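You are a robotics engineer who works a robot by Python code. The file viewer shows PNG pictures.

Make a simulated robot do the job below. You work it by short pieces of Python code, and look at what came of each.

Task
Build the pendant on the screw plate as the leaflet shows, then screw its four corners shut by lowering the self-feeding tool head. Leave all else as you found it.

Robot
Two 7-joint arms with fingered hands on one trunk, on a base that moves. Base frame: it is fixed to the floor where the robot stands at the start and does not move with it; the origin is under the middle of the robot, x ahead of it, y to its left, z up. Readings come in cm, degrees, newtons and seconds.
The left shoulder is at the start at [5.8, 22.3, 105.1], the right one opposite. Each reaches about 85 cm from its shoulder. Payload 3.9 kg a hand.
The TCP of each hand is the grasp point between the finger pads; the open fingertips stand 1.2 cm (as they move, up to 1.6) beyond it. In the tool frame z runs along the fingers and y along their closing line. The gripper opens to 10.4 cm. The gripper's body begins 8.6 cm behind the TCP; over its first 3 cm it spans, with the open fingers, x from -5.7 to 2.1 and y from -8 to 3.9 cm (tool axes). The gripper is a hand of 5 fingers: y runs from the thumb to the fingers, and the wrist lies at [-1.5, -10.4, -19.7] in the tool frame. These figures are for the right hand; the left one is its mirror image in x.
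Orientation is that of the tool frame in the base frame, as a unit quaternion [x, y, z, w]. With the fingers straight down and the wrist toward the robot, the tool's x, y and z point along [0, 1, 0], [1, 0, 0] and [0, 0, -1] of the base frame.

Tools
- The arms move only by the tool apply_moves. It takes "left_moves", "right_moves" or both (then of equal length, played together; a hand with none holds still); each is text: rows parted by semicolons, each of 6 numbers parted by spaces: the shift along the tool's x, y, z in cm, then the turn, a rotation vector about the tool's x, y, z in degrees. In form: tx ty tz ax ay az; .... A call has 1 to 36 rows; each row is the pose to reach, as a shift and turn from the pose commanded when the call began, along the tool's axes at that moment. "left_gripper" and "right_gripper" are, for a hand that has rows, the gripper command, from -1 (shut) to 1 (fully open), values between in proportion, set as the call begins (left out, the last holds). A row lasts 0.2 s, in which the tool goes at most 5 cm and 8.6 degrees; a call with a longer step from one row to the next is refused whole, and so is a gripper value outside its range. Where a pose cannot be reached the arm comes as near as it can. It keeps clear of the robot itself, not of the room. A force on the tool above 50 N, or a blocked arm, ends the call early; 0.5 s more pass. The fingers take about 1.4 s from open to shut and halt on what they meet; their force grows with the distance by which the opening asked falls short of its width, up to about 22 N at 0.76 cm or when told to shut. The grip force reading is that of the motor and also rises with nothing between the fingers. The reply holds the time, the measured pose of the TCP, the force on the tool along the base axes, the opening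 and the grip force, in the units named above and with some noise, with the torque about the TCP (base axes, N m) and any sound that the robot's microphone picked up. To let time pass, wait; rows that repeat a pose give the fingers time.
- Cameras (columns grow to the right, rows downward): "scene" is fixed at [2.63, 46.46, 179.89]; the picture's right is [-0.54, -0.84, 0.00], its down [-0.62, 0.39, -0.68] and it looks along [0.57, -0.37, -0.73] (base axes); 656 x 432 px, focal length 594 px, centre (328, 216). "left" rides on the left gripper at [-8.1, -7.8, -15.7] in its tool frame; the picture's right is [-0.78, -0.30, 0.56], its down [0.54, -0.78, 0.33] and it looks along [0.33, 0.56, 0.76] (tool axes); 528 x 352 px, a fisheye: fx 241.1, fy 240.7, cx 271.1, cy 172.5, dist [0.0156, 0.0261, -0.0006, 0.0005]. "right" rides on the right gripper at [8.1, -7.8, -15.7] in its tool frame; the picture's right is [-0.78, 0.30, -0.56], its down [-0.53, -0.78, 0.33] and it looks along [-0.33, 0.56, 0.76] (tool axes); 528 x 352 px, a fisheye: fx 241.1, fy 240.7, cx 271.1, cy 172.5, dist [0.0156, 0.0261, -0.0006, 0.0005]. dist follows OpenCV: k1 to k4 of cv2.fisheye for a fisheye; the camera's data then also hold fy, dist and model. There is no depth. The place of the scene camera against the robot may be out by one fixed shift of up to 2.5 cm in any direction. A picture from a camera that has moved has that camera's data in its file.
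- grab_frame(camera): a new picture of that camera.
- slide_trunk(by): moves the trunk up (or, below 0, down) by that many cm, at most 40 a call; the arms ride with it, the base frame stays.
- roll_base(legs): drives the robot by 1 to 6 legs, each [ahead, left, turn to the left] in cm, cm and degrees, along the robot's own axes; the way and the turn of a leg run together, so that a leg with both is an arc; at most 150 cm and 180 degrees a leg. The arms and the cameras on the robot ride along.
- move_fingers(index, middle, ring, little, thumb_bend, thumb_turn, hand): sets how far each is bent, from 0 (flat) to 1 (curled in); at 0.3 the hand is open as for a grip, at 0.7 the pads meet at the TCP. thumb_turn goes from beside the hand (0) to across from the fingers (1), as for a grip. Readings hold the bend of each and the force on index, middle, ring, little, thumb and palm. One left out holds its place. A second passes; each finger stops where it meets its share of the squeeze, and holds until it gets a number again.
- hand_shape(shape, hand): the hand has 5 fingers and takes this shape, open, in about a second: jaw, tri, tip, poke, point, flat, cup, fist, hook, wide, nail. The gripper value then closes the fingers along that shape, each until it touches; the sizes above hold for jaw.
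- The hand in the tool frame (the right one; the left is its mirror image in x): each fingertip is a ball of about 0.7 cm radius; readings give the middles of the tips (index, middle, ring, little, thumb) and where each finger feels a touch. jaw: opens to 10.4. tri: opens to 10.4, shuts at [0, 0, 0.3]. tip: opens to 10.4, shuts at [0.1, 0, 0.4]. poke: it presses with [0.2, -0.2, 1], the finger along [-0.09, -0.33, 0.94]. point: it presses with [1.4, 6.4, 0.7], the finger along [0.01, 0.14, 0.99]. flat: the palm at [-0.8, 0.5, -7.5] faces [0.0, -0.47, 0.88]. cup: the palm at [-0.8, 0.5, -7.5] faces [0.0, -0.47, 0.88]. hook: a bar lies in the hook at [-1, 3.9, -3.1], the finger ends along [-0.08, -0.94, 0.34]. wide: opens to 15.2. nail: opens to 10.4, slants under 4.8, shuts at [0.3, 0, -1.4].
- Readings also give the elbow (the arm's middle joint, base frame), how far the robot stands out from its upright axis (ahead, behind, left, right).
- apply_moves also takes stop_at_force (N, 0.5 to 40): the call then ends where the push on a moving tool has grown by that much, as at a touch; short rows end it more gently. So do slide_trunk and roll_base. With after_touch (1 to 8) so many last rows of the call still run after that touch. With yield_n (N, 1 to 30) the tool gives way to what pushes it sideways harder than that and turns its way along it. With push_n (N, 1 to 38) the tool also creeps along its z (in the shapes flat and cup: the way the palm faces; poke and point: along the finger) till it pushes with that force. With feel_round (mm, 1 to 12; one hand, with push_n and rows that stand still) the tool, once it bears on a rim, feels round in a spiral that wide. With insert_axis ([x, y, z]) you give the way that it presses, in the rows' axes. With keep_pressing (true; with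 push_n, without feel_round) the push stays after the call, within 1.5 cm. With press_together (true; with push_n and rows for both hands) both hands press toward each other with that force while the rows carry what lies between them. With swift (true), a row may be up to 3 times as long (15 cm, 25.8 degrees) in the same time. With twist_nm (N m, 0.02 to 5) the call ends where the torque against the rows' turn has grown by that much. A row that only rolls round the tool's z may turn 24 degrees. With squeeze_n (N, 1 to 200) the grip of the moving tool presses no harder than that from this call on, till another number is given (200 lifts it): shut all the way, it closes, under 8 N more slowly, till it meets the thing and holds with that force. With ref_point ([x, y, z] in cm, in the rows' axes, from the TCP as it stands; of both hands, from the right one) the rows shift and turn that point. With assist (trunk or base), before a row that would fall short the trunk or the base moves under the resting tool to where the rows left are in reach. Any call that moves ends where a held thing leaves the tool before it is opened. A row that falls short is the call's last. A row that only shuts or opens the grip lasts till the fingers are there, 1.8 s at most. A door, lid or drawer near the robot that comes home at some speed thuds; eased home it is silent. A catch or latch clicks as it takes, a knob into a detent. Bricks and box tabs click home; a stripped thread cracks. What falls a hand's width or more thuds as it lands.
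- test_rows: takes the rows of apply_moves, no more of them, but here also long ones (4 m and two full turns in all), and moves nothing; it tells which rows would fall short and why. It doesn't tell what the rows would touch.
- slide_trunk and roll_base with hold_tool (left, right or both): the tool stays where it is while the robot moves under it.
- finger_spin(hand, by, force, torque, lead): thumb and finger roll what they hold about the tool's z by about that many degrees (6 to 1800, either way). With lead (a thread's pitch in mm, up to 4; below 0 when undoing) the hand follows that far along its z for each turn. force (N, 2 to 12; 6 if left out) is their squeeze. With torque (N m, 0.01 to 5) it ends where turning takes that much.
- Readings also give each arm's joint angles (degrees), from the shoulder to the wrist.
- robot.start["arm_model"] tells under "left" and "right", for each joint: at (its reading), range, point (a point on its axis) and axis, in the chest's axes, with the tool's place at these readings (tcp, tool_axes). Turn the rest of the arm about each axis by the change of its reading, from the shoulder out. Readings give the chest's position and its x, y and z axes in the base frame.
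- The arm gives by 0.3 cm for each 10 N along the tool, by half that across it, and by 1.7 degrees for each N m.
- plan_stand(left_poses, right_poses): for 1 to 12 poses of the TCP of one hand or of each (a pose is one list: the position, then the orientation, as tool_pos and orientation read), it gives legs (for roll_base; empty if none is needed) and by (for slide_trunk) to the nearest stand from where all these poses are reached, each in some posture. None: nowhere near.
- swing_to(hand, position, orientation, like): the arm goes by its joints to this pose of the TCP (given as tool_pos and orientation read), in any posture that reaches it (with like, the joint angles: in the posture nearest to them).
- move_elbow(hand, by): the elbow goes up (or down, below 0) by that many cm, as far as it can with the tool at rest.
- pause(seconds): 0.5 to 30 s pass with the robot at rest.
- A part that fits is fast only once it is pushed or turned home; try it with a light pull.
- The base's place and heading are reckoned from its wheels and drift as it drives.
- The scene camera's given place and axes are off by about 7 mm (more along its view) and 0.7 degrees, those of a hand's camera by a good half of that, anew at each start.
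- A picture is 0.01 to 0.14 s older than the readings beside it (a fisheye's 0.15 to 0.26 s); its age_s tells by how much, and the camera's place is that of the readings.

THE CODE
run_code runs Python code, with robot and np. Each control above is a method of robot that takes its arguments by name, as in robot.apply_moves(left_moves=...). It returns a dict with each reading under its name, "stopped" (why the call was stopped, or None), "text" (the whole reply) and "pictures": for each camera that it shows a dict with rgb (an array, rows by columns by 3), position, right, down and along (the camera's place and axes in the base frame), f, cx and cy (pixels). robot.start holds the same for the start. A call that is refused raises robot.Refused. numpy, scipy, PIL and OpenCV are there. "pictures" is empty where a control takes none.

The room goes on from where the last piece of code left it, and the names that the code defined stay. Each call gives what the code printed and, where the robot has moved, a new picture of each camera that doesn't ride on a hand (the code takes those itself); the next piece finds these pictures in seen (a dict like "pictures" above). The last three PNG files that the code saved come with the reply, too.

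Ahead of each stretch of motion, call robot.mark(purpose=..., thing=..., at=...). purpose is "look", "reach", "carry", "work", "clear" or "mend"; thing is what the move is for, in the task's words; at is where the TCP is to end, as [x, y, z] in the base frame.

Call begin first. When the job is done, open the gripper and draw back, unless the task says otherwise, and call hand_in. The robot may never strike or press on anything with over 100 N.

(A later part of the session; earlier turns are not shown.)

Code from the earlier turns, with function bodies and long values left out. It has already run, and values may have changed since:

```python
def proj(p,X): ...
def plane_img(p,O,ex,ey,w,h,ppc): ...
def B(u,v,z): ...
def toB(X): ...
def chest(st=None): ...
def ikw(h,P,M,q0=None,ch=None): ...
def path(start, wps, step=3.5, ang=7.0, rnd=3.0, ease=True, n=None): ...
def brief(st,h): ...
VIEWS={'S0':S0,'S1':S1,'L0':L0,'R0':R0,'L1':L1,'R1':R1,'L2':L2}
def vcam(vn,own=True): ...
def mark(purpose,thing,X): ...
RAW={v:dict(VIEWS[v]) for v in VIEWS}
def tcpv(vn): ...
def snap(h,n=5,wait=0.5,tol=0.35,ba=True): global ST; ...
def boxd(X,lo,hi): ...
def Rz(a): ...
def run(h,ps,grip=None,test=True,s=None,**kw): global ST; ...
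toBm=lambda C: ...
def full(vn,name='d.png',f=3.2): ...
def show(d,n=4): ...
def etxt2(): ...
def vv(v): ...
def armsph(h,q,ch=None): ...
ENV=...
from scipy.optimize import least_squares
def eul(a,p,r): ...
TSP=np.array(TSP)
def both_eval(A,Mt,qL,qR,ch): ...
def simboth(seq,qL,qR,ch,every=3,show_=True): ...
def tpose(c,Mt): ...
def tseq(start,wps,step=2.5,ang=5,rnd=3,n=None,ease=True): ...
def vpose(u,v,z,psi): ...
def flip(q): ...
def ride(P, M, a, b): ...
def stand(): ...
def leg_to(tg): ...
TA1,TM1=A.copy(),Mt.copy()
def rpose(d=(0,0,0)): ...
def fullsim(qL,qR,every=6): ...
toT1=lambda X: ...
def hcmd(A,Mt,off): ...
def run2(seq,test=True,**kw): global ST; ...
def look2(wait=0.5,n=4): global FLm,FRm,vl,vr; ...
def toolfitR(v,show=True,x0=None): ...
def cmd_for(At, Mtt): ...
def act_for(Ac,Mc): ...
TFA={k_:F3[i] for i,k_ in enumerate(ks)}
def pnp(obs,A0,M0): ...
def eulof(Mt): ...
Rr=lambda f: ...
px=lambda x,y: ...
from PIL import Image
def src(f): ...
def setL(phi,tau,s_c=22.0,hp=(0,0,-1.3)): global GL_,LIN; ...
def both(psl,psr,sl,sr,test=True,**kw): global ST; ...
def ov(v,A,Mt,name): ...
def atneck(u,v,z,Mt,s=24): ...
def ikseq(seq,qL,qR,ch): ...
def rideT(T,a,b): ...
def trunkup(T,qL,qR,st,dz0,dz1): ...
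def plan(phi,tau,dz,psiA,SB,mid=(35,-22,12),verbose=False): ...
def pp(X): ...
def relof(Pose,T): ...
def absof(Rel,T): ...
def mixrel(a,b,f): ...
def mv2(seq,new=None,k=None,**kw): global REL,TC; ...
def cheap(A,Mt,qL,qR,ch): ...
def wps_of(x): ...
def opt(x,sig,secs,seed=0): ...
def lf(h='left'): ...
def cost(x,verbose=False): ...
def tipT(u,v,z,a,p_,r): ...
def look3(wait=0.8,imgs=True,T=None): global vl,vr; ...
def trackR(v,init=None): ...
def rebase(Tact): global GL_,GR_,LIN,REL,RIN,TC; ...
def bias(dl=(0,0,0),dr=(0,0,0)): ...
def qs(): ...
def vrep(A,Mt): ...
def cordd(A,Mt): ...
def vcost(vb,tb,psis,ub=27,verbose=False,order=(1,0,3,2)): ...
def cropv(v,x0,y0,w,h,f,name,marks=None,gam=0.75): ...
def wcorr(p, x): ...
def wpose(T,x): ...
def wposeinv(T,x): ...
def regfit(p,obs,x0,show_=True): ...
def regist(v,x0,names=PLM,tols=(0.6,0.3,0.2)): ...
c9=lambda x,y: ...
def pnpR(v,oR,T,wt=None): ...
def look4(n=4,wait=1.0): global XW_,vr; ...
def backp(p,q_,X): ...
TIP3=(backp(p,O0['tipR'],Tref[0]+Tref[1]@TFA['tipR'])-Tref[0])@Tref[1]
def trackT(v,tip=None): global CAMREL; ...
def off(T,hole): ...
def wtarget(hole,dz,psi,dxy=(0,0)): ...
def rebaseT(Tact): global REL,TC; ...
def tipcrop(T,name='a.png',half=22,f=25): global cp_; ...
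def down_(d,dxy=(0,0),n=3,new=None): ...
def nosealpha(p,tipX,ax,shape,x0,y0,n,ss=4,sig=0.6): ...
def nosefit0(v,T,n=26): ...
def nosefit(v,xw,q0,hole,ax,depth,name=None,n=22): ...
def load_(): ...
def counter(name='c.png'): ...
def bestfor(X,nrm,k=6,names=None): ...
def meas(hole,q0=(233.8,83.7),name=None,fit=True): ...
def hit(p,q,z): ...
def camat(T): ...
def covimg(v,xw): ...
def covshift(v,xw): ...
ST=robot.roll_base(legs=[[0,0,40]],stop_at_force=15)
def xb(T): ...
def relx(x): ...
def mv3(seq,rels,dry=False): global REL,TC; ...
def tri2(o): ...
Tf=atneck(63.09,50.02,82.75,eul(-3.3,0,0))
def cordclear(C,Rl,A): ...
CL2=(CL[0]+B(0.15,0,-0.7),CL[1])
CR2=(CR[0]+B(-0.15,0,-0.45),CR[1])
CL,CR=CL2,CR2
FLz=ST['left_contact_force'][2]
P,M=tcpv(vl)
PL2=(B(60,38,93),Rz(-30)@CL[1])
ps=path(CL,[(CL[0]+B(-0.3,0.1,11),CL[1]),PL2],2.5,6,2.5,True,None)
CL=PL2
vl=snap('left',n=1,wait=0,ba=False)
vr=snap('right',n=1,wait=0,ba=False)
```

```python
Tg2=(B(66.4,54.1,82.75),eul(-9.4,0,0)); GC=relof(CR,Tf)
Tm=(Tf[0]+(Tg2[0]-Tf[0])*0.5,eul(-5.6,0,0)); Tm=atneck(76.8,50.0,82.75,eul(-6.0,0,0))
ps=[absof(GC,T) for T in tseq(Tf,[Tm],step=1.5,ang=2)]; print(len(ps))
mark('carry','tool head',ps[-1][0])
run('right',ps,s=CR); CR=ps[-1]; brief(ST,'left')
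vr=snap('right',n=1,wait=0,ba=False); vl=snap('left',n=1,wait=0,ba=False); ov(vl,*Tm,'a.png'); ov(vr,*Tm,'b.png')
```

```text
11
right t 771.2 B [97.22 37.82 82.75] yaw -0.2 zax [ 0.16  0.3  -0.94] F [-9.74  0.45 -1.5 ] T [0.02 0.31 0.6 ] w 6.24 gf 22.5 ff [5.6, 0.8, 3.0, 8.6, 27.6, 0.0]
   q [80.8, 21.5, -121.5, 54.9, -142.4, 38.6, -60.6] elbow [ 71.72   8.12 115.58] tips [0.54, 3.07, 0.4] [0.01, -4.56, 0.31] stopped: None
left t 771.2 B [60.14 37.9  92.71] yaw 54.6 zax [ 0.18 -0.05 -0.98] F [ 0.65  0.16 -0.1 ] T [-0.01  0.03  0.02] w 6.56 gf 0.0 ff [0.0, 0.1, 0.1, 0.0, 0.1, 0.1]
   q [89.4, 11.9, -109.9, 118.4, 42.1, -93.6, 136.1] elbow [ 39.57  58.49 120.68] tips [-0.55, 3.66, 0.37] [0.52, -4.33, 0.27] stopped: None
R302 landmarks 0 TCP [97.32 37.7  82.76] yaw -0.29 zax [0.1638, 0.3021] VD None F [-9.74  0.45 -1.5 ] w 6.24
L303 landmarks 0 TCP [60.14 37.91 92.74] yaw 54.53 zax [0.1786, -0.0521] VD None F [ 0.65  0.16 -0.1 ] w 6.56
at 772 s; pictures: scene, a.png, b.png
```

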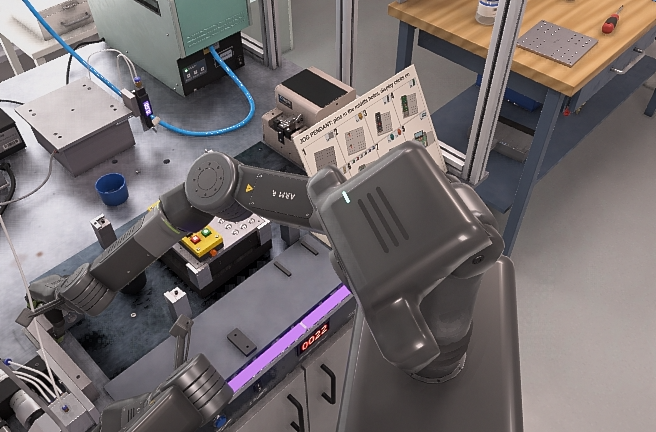

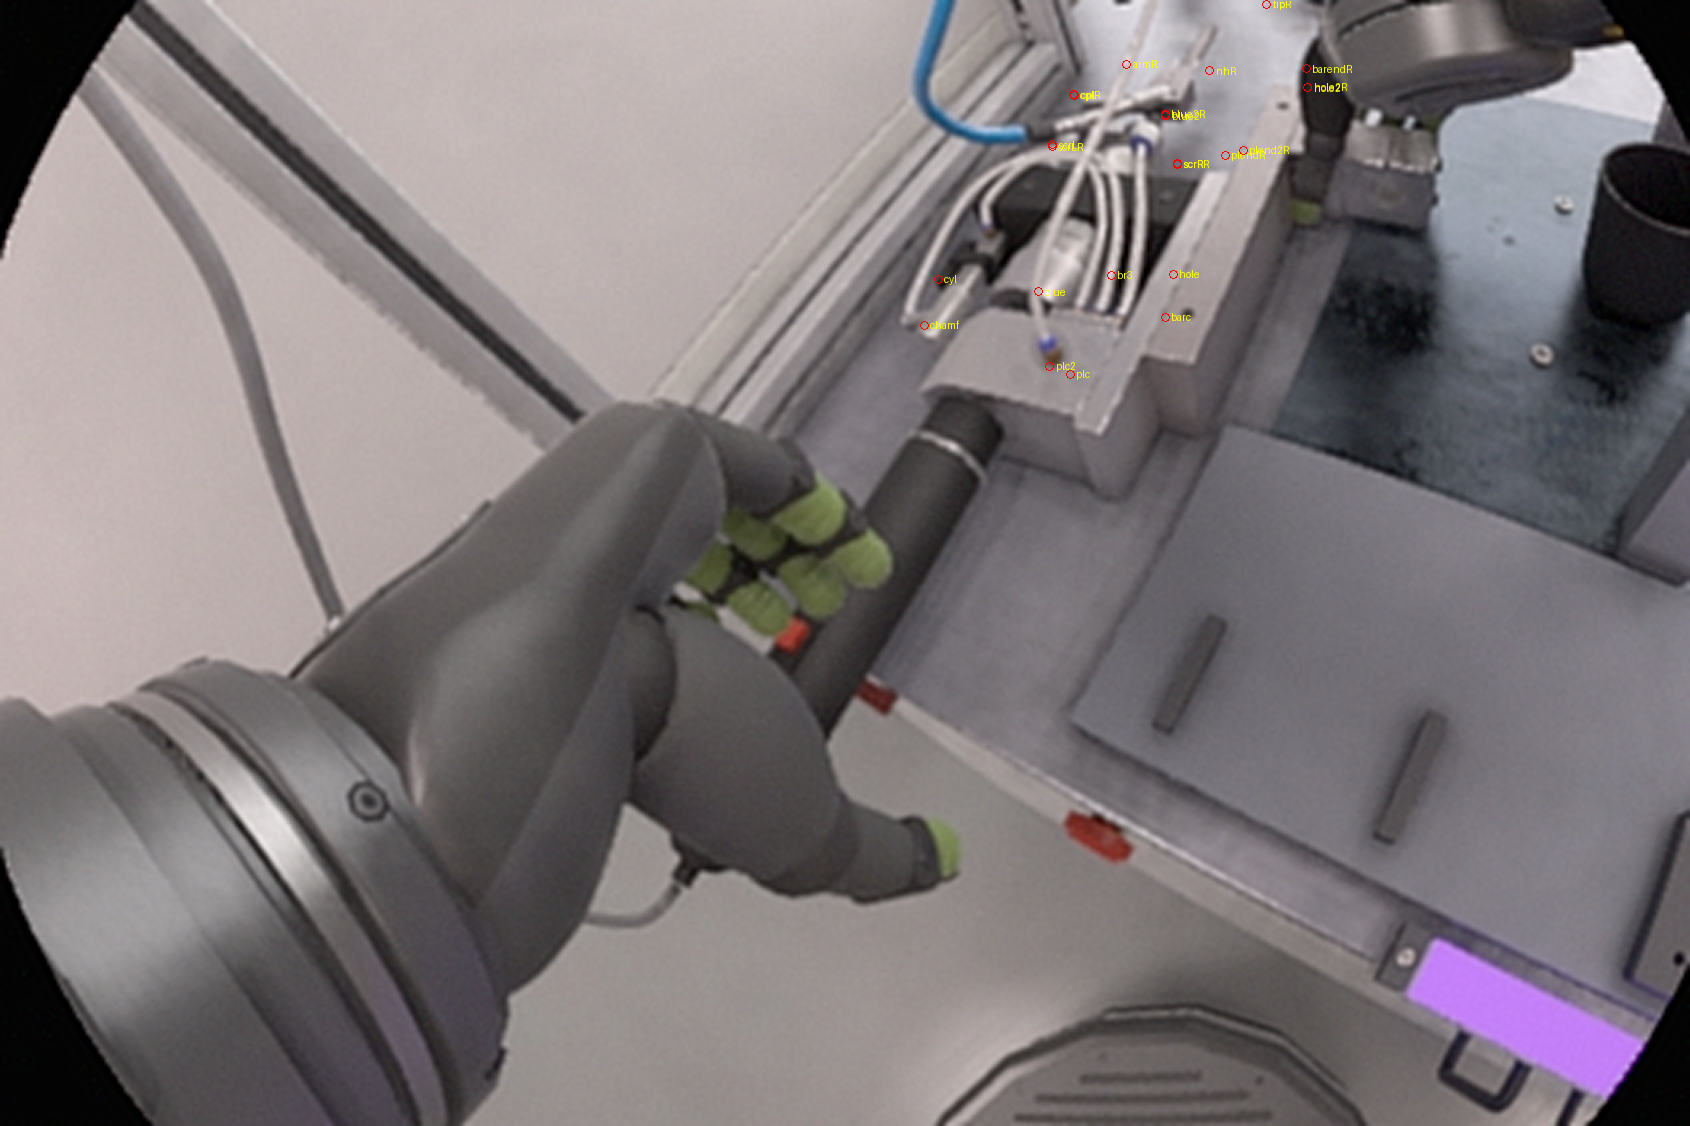

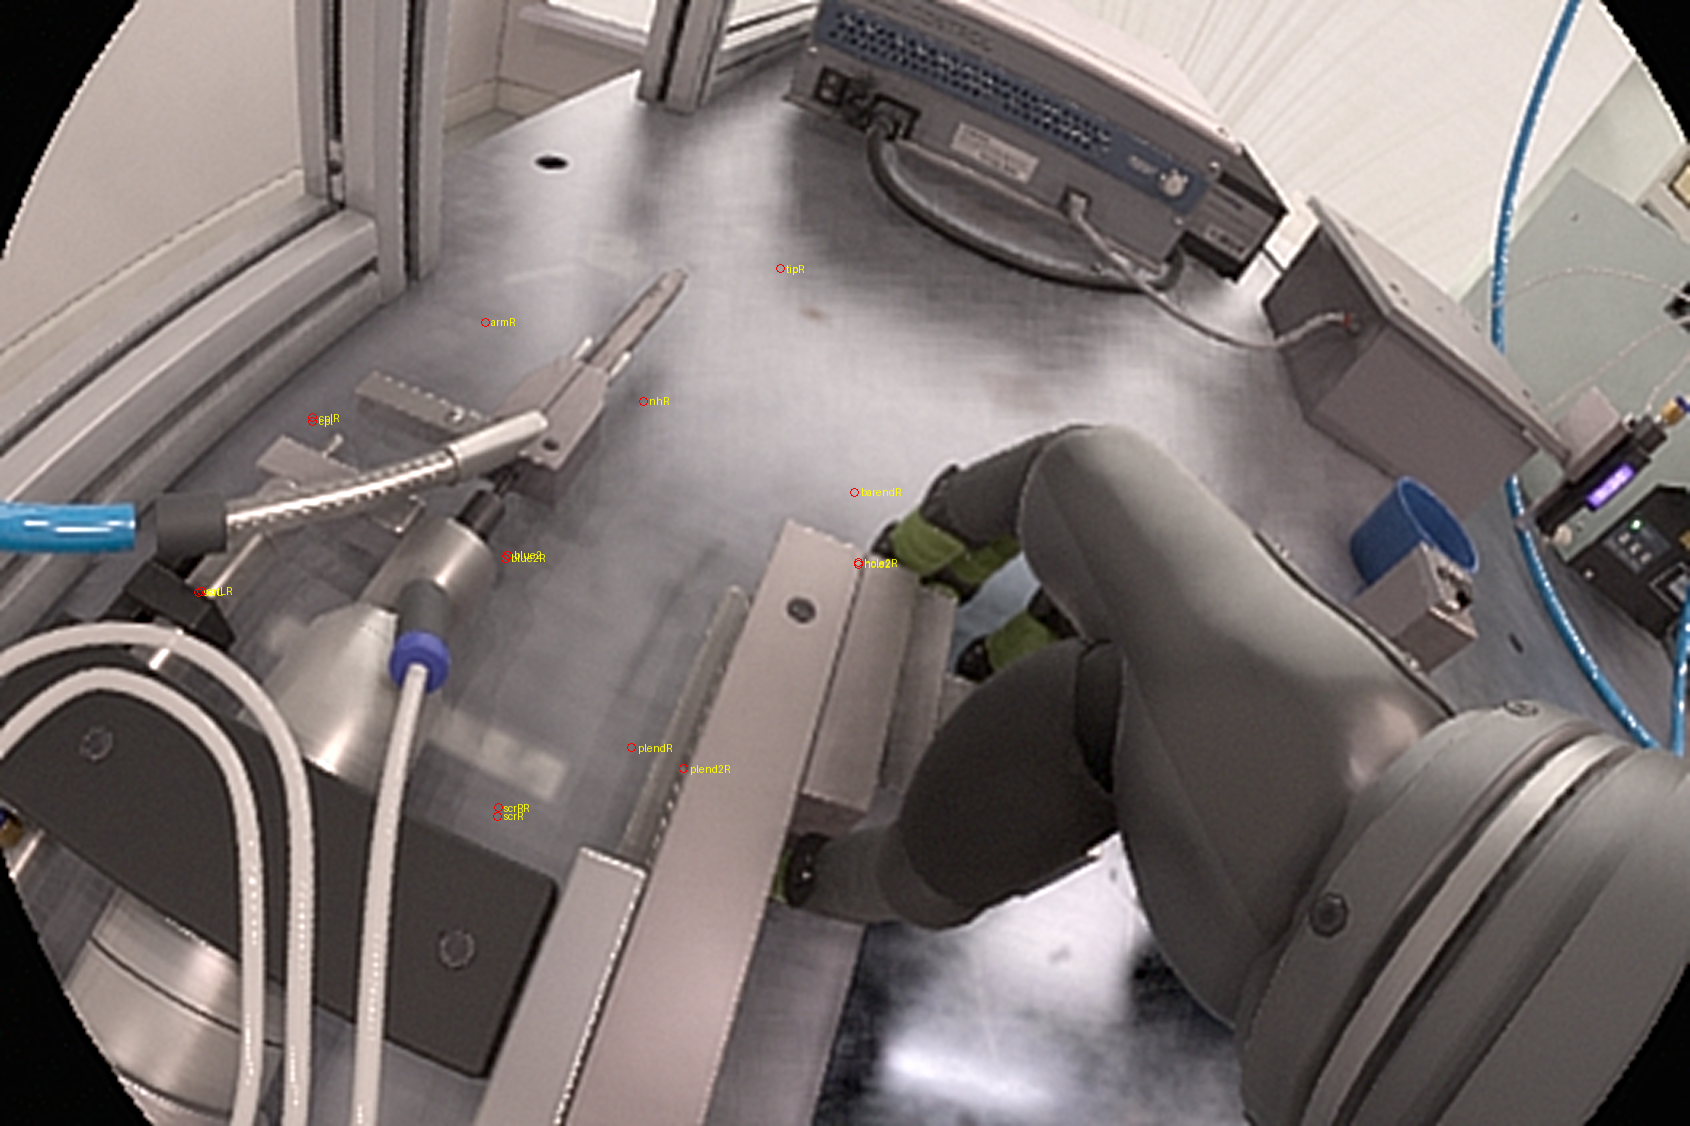

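```python
def flatfit(obs,T0):
    def pose(x): return atneck(x[0],x[1],82.75+x[3],eul(x[2],0,0),s=35)
    def f(x):
        A,Mt=pose(x); return np.r_[np.concatenate([proj(vv(v),A+Mt@TFA[k_])-np.array(px(*q)) for v,o in obs.items() for k_,q in o.items()]),x[3]/0.2]
    c=toB(T0[0]+T0[1][:,0]*35); r=least_squares(f,[c[0],c[1],eulof(T0[1])[0],0],loss='soft_l1',f_scale=1.0); print('res',np.round(np.linalg.norm(r.fun[:-1].reshape(-1,2),axis=1),1)); return pose(r.x)
obs={vr:{'tipR':(682,274),'hole2R':(800,610),'scrLR':(96,743),'scrRR':(456,947),'blue2R':(419,660),'nhR':(549,444),'plendR':(583,849),'plend2R':(645,872),'barendR':(790,520),'armR':(374,372)},
     vl:{'blue':(1047,345),'plc':(1102,430),'plc2':(1076,425),'barc':(1194,364),'chamf':(924,390),'hole':(1186,312),'hole2':(1283,105)}}
T1=flatfit(obs,Tm); T1b=pnp(obs,*T1)
def rep(T): print('rear',toB(T[0]),'com',toB(T[0]+T[1]@[31.9,-3.3,0]),'tip',toB(T[0]+T[1]@TIP3),eulof(T[1]))
for T in (T1,T1b,Tm,(TA1,TM1)): rep(T)
Ct=toBm(T1[0]+TSP[:,:3]@T1[1].T); print({k:round(float((boxd(Ct,*b)-TSP[:,3]).min()),1) for k,b in ENV.items() if k in('tray','wallL','postCL','cup')})
P,M=tcpv(vr); print(np.round(relof((P,M),T1)[0],2)); lf('right')
for p_ in ST['right_fingertips']: print(np.round((P+M@np.array(p_)-T1[0])@T1[1],1))
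for p_ in ST['right_touch']: print('touch',None if p_ is None else np.round((P+M@np.array(p_)-T1[0])@T1[1],1))
```

```text
res [0.6 0.5 0.5 0.4 0.6 0.1 1.  0.5 2.  1.3 1.1 0.9 0.3 1.6 0.3 0.9 0.4]
res [0.7 0.4 0.4 0.4 0.7 0.1 1.  0.4 2.1 1.3 1.1 0.9 0.2 1.5 0.3 0.9 0.3]
rear [49.46 46.57 82.78] com [81.47 44.54 82.78] tip [112.    49.19  82.82] [2.29 0.   0.  ]
rear [49.46 46.56 82.78] com [81.47 44.55 82.77] tip [112.    49.2   82.82] [2.3  0.   0.16]
rear [52.93 52.51 82.75] com [84.31 45.89 82.75] tip [115.19  46.09  82.79] [-6.  0.  0.]
rear [66.8  54.55 82.75] com [97.69 45.9  82.75] tip [128.51  44.08  82.82] [-9.74 -0.02  0.14]
{'tray': 1.0, 'wallL': 4.4, 'cup': 5.9, 'postCL': 9.0}
[ 47.46 -10.77  -0.01]
right bend [0.51, 0.5, 0.67, 0.68, 0.47, 0.99] ff [5.6, 0.8, 3.0, 8.6, 27.6, 0.0] 
 tips [[0.54, 3.07, 0.4], [-1.1, 3.28, 0.35], [-2.84, 1.1, 0.09], [-4.29, 1.13, -1.24], [0.01, -4.56, 0.31]] 
 touch [[0.51, 2.69, 0.43], [-1.1, 2.72, 0.32], [-2.82, 0.65, 0.01], [-4.36, 0.76, -1.3], [-0.03, -4.05, 0.4]]
[ 50.5 -10.3   0.3]
[ 50.8 -11.9  -0.1]
[ 48.6 -13.5  -0.8]
[ 48.4 -15.3   0.1]
[ 43.  -10.5  -1.1]
touch [ 50.2 -10.3   0.2]
touch [ 50.2 -11.8  -0.2]
touch [ 48.1 -13.5  -0.8]
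touch [ 48.  -15.4   0. ]
touch [ 43.5 -10.5  -1.1]
at 772 s; pictures: none, as the robot has not moved
```

```python
mark('carry','tool head',tcpv(vr)[0])
ST=robot.slide_trunk(by=-16,hold_tool='both'); print(ST['stopped'],ST['trunk travel left (down, up)'],toB(chest()[0]))
for h in ('left','right'): brief(ST,h)
etxt2()
vr=snap('right',n=1,wait=0,ba=False); vl=snap('left',n=1,wait=0,ba=False); ov(vl,*T1,'a.png'); ov(vr,*T1,'b.png')
```

```text
None [-17.3, 21.9] [ 28.68  18.02 105.48]
left t 774.7 B [59.99 37.98 92.92] yaw 54.6 zax [ 0.18 -0.05 -0.98] F [ 0.05 -0.22 -0.2 ] T [-0.02  0.    0.  ] w 6.56 gf 0.0 ff [0.0, 0.0, 0.1, 0.0, 0.1, 0.1]
   q [112.1, 12.5, -85.7, 127.3, 67.3, -109.8, 132.2] elbow [ 42.29  60.47 112.2 ] tips [-0.55, 3.66, 0.37] [0.52, -4.33, 0.27] stopped: None
right t 774.7 B [97.22 37.81 82.76] yaw -0.6 zax [ 0.17  0.3  -0.94] F [-9.3   1.48 -2.4 ] T [0.04 0.27 0.63] w 6.24 gf 23.3 ff [5.3, 0.9, 3.3, 9.5, 27.4, 0.1]
   q [111.4, 35.5, -118.6, 85.8, -132.8, 56.1, -67.6] elbow [ 76.76   2.87 109.29] tips [0.54, 3.07, 0.4] [0.01, -4.56, 0.31] stopped: None
[]
R304 landmarks 0 TCP [97.24 37.76 82.76] yaw -0.60 zax [0.1648, 0.2994] VD None F [-9.3   1.48 -2.4 ] w 6.24
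L305 landmarks 1 TCP [59.96 37.96 92.93] yaw 54.60 zax [0.1793, -0.0508] VD None F [ 0.05 -0.22 -0.2 ] w 6.56
at 775 s; pictures: scene, a.png, b.png
```

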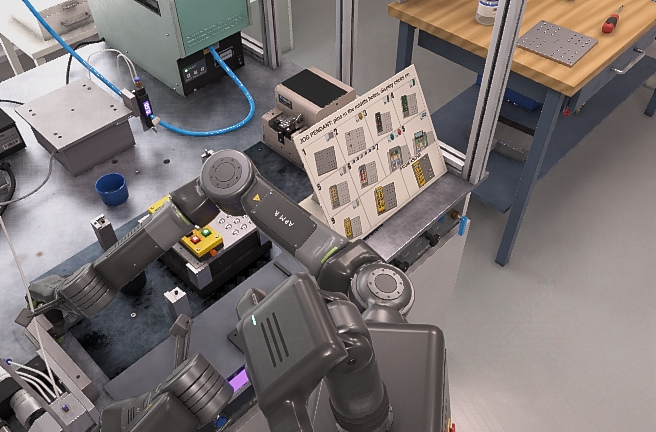

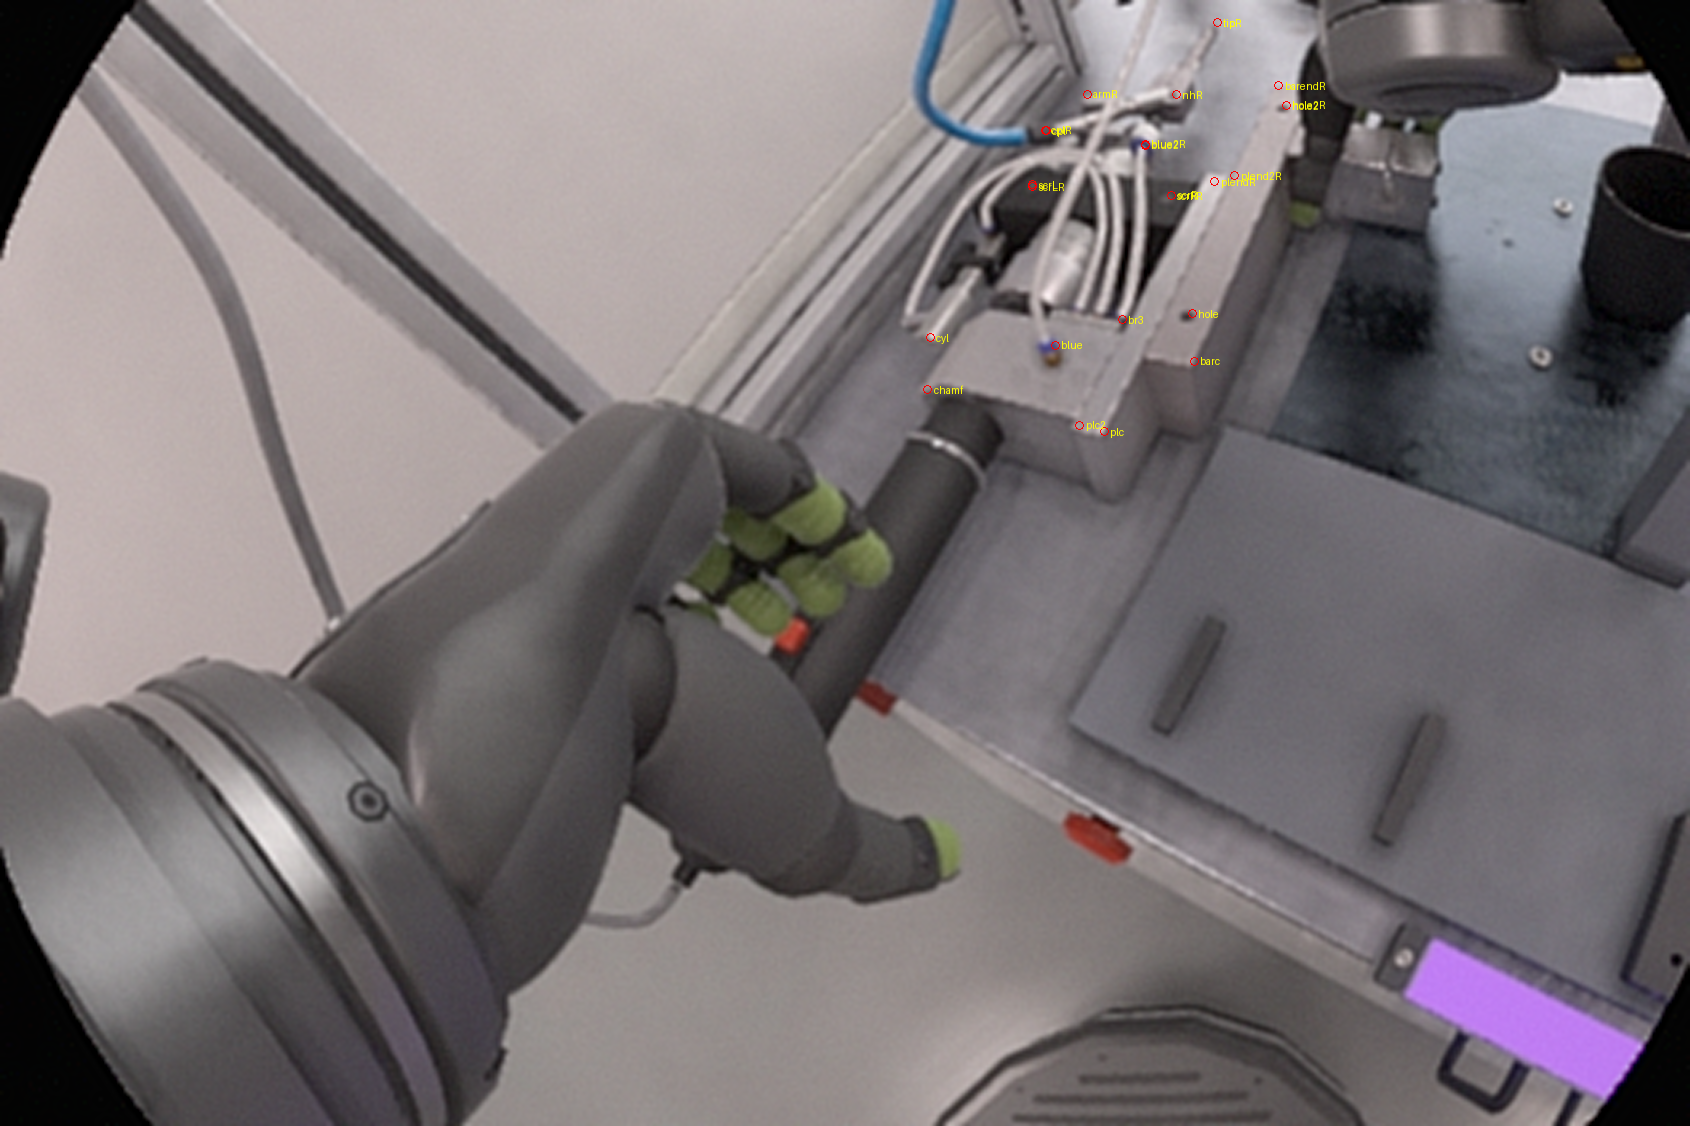

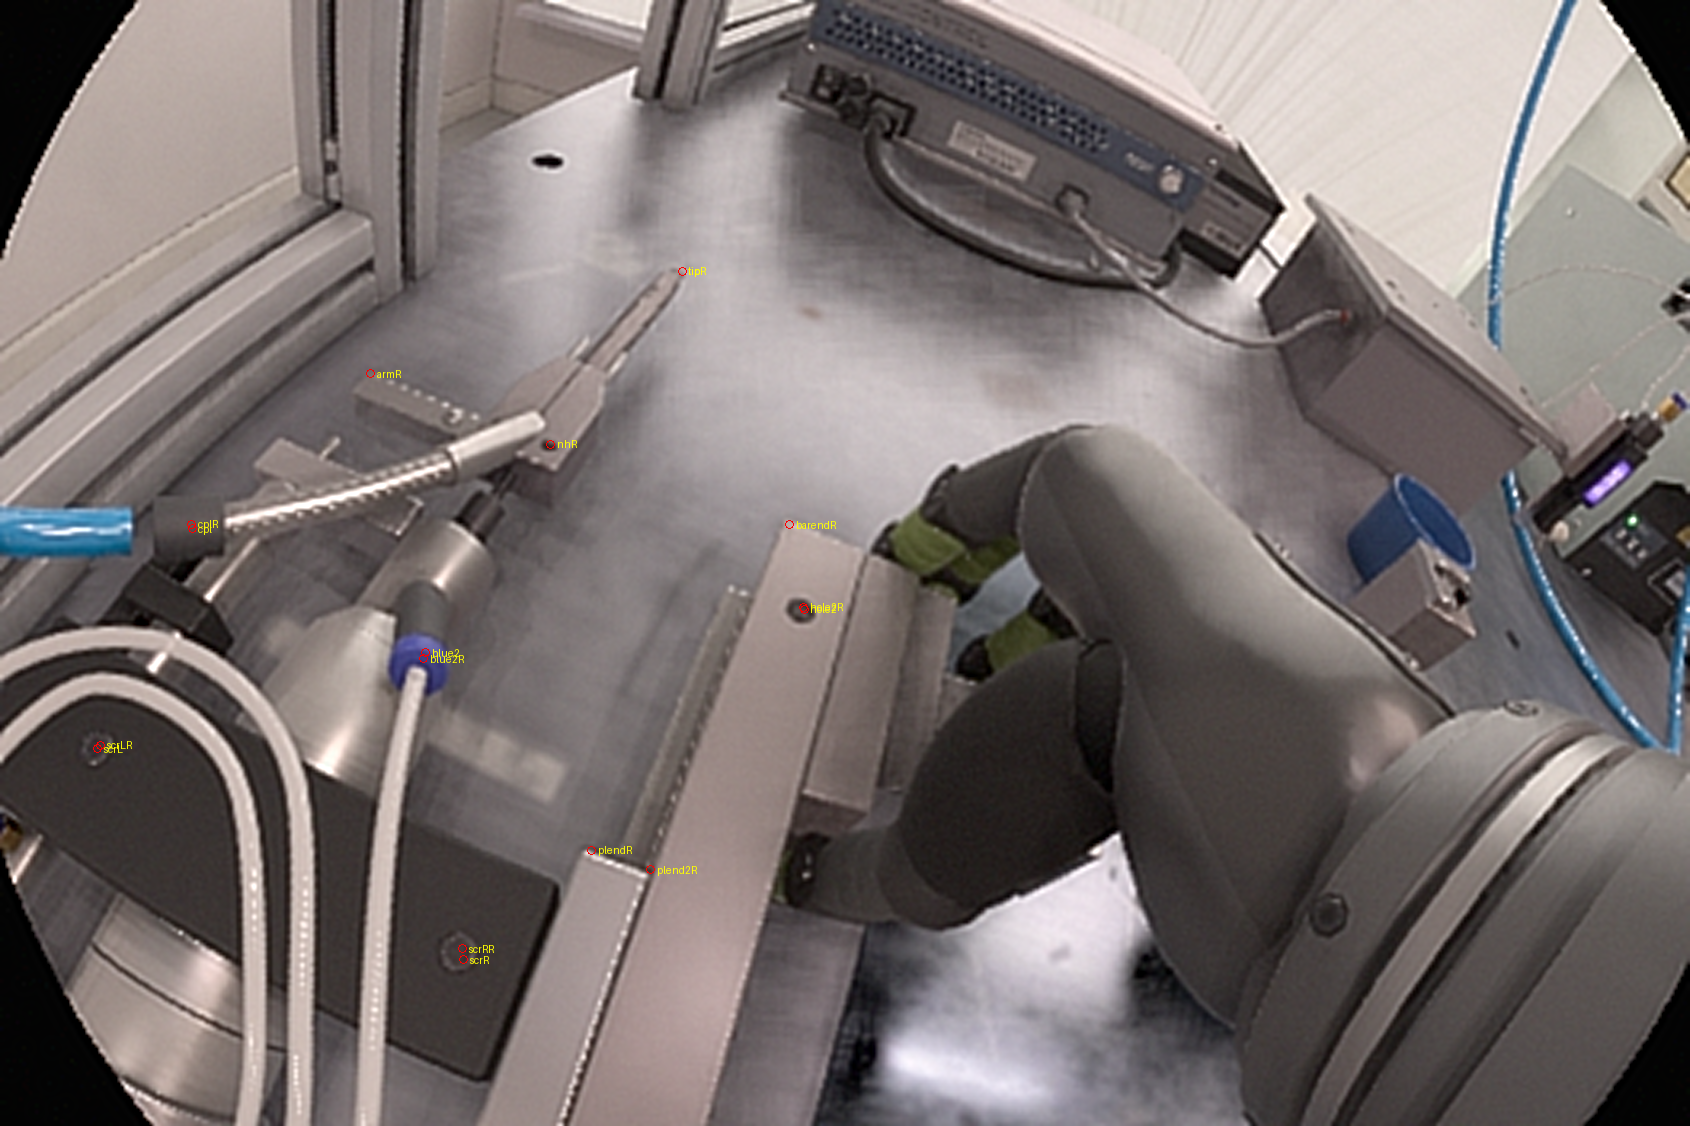

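```python
S_=tcpv(vr); Pe=Tg2[0]+Tg2[1]@[47.8,-10.8,0]; Pe[2]=S_[0][2]
ps=path(S_,[(S_[0]+(Pe-S_[0])*0.15,Rz(-6)@S_[1]),(Pe,Rz(-16.5)@S_[1])],1.3,2.2,1.0,True,None); print(len(ps),toB(Pe))
qR=qs()[1]
for P,M in ps: qR,e=ikw('right',P,M,qR,chest())
C,Rr_=armsph('right',qR,chest()); Cb=toBm(C); print(np.round(qR),e,{k:round(float(x),1) for k,x in show({k:(boxd(Cb,*b)-Rr_).min() for k,b in ENV.items()},4).items()})
mark('carry','tool head',Pe)
run('right',ps,s=S_); brief(ST,'left')
vr=snap('right',n=1,wait=0,ba=False); vl=snap('left',n=1,wait=0,ba=False); ov(vl,TA1,TM1,'a.png'); ov(vr,TA1,TM1,'b.png')
```

```text
14 [111.79  35.64  82.76]
[ 102.   20. -115.   37. -117.   50.  -87.] 0.00823175239536028 {'pend': 6.8, 'cup': 8.1, 'postL': 8.5, 'fixt': 9.3}
right t 778.0 B [111.58  35.55  82.79] yaw -16.2 zax [ 0.24  0.25 -0.94] F [-9.7   1.98 -0.8 ] T [0.09 0.45 1.05] w 6.28 gf 28.7 ff [3.8, 0.8, 4.7, 14.4, 33.6, 0.1]
   q [102.0, 22.2, -113.5, 40.0, -117.8, 49.8, -86.9] elbow [ 75.95  10.71 105.55] tips [0.51, 2.91, 0.44] [-0.55, -4.84, 0.17] stopped: None
['heard: click']
left t 778.0 B [60.14 37.96 92.8 ] yaw 54.6 zax [ 0.18 -0.05 -0.98] F [ 0.   0.  -0.3] T [-0.06 -0.02 -0.03] w 6.56 gf 0.2 ff [0.0, 0.0, 0.0, 0.0, 0.0, 0.0]
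   q [111.9, 12.6, -85.9, 127.3, 67.0, -109.6, 132.2] elbow [ 42.22  60.68 111.72] tips [-0.55, 3.66, 0.37] [0.52, -4.33, 0.27] stopped: None
R306 landmarks 0 TCP [111.65  35.47  82.84] yaw -16.11 zax [0.235, 0.2497] VD None F [-9.7   1.98 -0.8 ] w 6.28
L307 landmarks 0 TCP [60.11 37.94 92.86] yaw 54.53 zax [0.1793, -0.0495] VD None F [ 0.   0.  -0.3] w 6.56
at 778 s; pictures: scene, a.png, b.png
```

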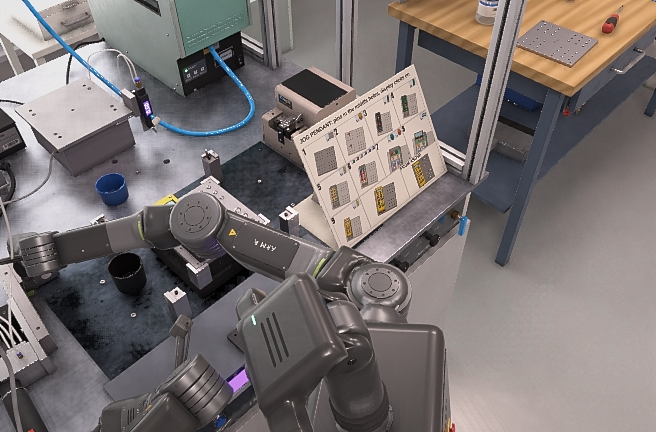

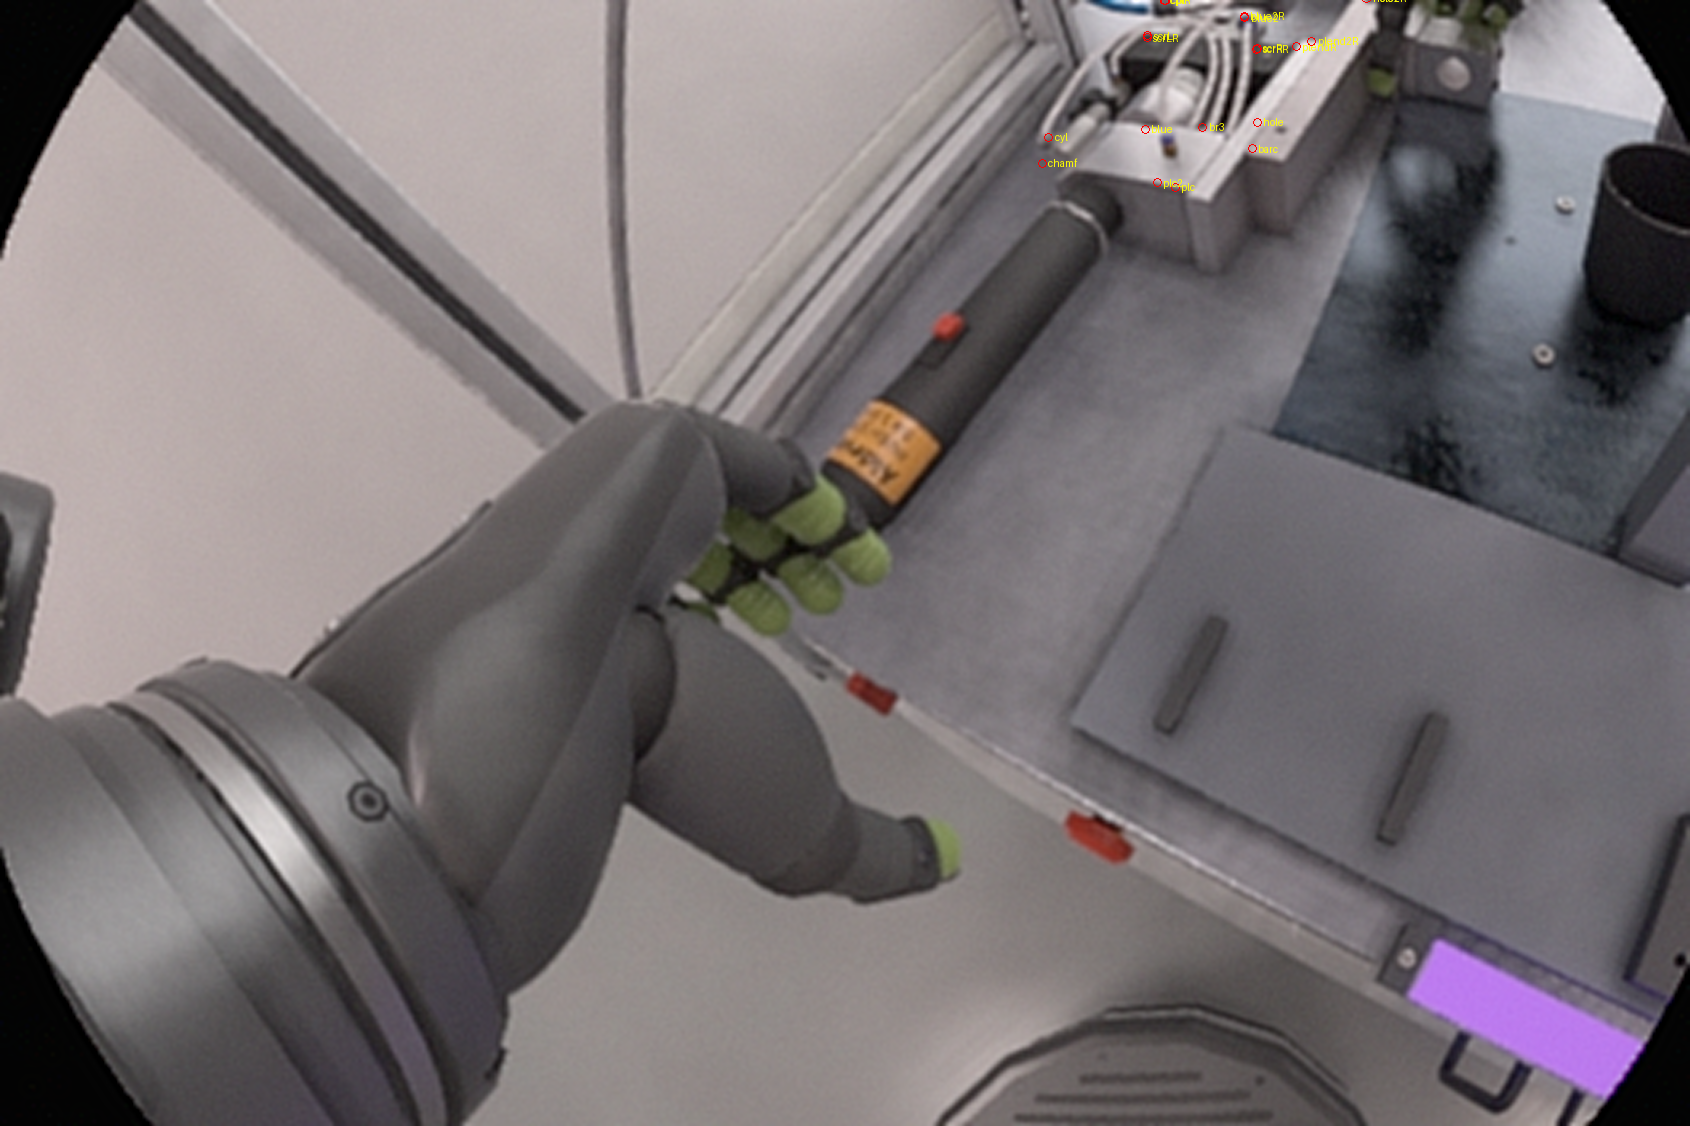

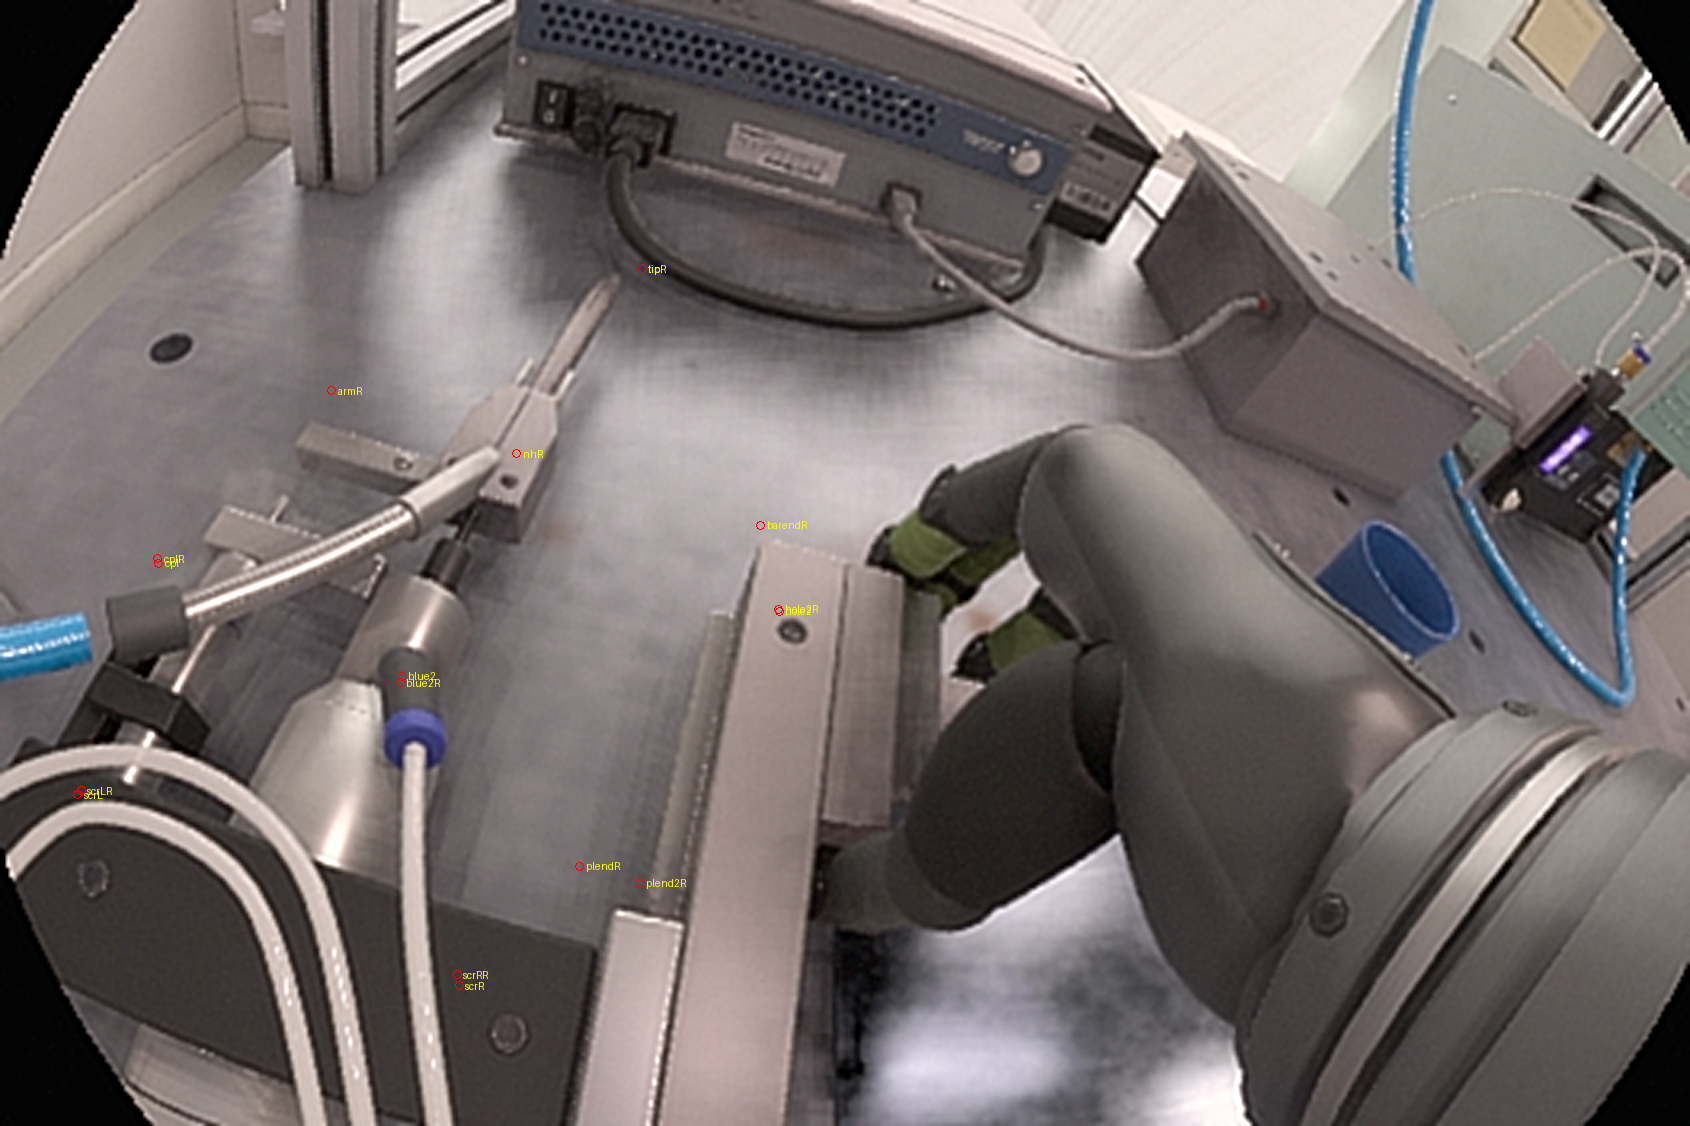

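```python
print([l for l in ST['text'].split('\n') if not l.startswith(('left_','right_'))])
obs={vr:{'tipR':(614,279),'hole2R':(792,630),'scrLR':(93,877),'scrRR':(507,1032),'blue2R':(414,738),'nhR':(509,481),'plendR':(614,911),'plend2R':(684,925),'barendR':(759,543),'armR':(311,424)},
     vl:{'blue':(1168,143),'plc':(1208,199),'plc2':(1187,196),'barc':(1283,160),'chamf':(1059,180),'hole':(1280,129)}}
T2=flatfit(obs,(TA1,TM1))
for T in (T2,(TA1,TM1)): rep(T)
# earlier views in which the switch of the head at its first place is in the picture
Xs=TA1+TM1@[11,0,2.2]; cand=[]
for v in VIEWS:
    try: p=vcam(v)
    except Exception: continue
    d=Xs-p['position']; q=proj(p,Xs)
    if d@np.array(p['along'])>0 and 20<q[0]<508 and 20<q[1]<332 and np.linalg.norm(d)<60: cand.append((v,round(float(np.linalg.norm(d))),np.round(q).astype(int).tolist(),round(RAW[v]['st']['time']) if v in RAW and 'st' in RAW[v] else None))
print(cand)
```

```text
['time: 778.0', "right joints allow a turn about the tool's z of: [10.0, -40.0]", 'trunk travel left (down, up): [-17.3, 21.9]', 'robot x, y, heading: [22.77, 22.33, 47.5]', 'stands out: [84.0, 42.4, 34.1, 40.1]', 'chest position: [24.0, 23.92, 105.52]', 'chest axes: [[0.6688, 0.7236, -0.1706], [-0.7344, 0.6788, -0.0002], [0.1157, 0.1254, 0.9853]]', 'heard: click']
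res [1.  0.1 0.5 0.8 0.6 0.7 0.8 1.3 2.  0.9 0.5 1.  0.6 0.5 0.3 0.9]
rear [65.25 50.92 82.74] com [96.67 44.49 82.74] tip [127.55  44.88  82.78] [-5.65  0.    0.  ]
rear [66.8  54.55 82.75] com [97.69 45.9  82.75] tip [128.51  44.08  82.82] [-9.74 -0.02  0.14]
[('L0', 54, [153, 226], None), ('L1', 33, [248, 248], None), ('L19', 54, [106, 217], 78), ('L20', 54, [104, 213], 81), ('L21', 54, [104, 213], 83), ('L48', 56, [96, 294], 155), ('L55', 29, [246, 61], 180), ('L56', 28, [244, 58], 186), ('L57', 29, [253, 65], 190), ('L58', 29, [253, 65], 192), ('L59', 27, [233, 42], 196), ('L60', 27, [233, 42], 198), ('L61', 28, [242, 50], 200), ('L70', 41, [111, 225], 218), ('L79', 46, [174, 77], 253), ('L80', 45, [165, 75], 256), ('L95', 51, [123, 215], 277), ('L104', 51, [123, 217], 296), ('L148', 47, [126, 173], 385), ('L157', 33, [156, 183], 402), ('L223', 29, [168, 255], 530), ('L224', 24, [129, 241], 534), ('L225', 20, [145, 246], 536), ('L226', 19, [128, 239], 540), ('L227', 19, [130, 243], 542), ('L228', 19, [128, 239], 545), ('L230', 20, [125, 233], 558), ('L233', 20, [125, 233], 564), ('L236', 19, [125, 233], 571), ('L237', 21, [136, 245], 573), ('L239', 21, [136, 247], 574), ('L241', 25, [172, 272], 577), ('L244', 25, [172, 272], 580), ('L245', 24, [182, 254], 592), ('L247', 23, [456, 70], 611), ('R248', 18, [73, 182], 611), ('L249', 22, [459, 49], 616), ('L250', 21, [458, 30], 622), ('L251', 21, [459, 30], 628), ('R252', 18, [66, 177], 628), ('L253', 23, [453, 49], 637), ('R254', 20, [74, 188], 637), ('R255', 20, [74, 188], 638), ('L256', 34, [400, 113], 644), ('R257', 34, [65, 226], 644), ('L258', 42, [459, 154], 648), ('R259', 41, [144, 229], 648), ('R261', 45, [267, 107], 653), ('R266', 60, [425, 222], 665), ('R267', 59, [426, 227], 667), ('R268', 58, [426, 229], 669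), ('R269', 58, [426, 231], 673), ('R270', 58, [427, 233], 677), ('R271', 57, [428, 234], 680), ('R272', 59, [425, 223], 683), ('R273', 55, [418, 215], 686), ('R274', 55, [417, 218], 688), ('R275', 55, [418, 218], 689), ('R276', 54, [418, 223], 694), ('R277', 56, [417, 211], 697), ('R278', 59, [426, 226], 700), ('R279', 58, [426, 229], 702), ('R280', 57, [427, 234], 706), ('R285', 53, [507, 164], 724), ('R286', 52, [507, 167], 726), ('R291', 46, [269, 107], 745), ('L292', 43, [468, 124], 752), ('R293', 41, [141, 217], 752), ('R295', 26, [55, 150], 756), ('R297', 19, [47, 198], 763), ('R299', 19, [46, 196], 765), ('L300', 40, [287, 96], 769), ('R301', 18, [46, 196], 769), ('L303', 40, [287, 95], 771), ('L305', 40, [288, 96], 775), ('L307', 40, [288, 96], 778)]
at 778 s; pictures: none, as the robot has not moved
```

```python
def swimg(v,T): return np.clip(plane_img(vcam(v),T[0]+T[1]@[26,4,2.2],-T[1][:,1],-T[1][:,0],8,28,30),0,255).astype(np.uint8)
Tst=(TA1,TM1)
ims=[swimg(v,Tst) for v in ('L0','L1','L55','L79','L157','L223')]+[swimg('L305',T1),swimg('L307',T2)]
Image.fromarray(np.hstack(ims)).save('a.png')
s_=robot.grab_frame(camera='scene'); s_=s_['pictures']['scene'] if 'pictures' in s_ else s_
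a=robot.start['pictures']['scene']['rgb']; b=s_['rgb']
Image.fromarray(np.vstack([a,b])).resize((1148,1512),Image.LANCZOS).save('b.png')
```

```text
at 778 s; pictures: a.png, b.png
```

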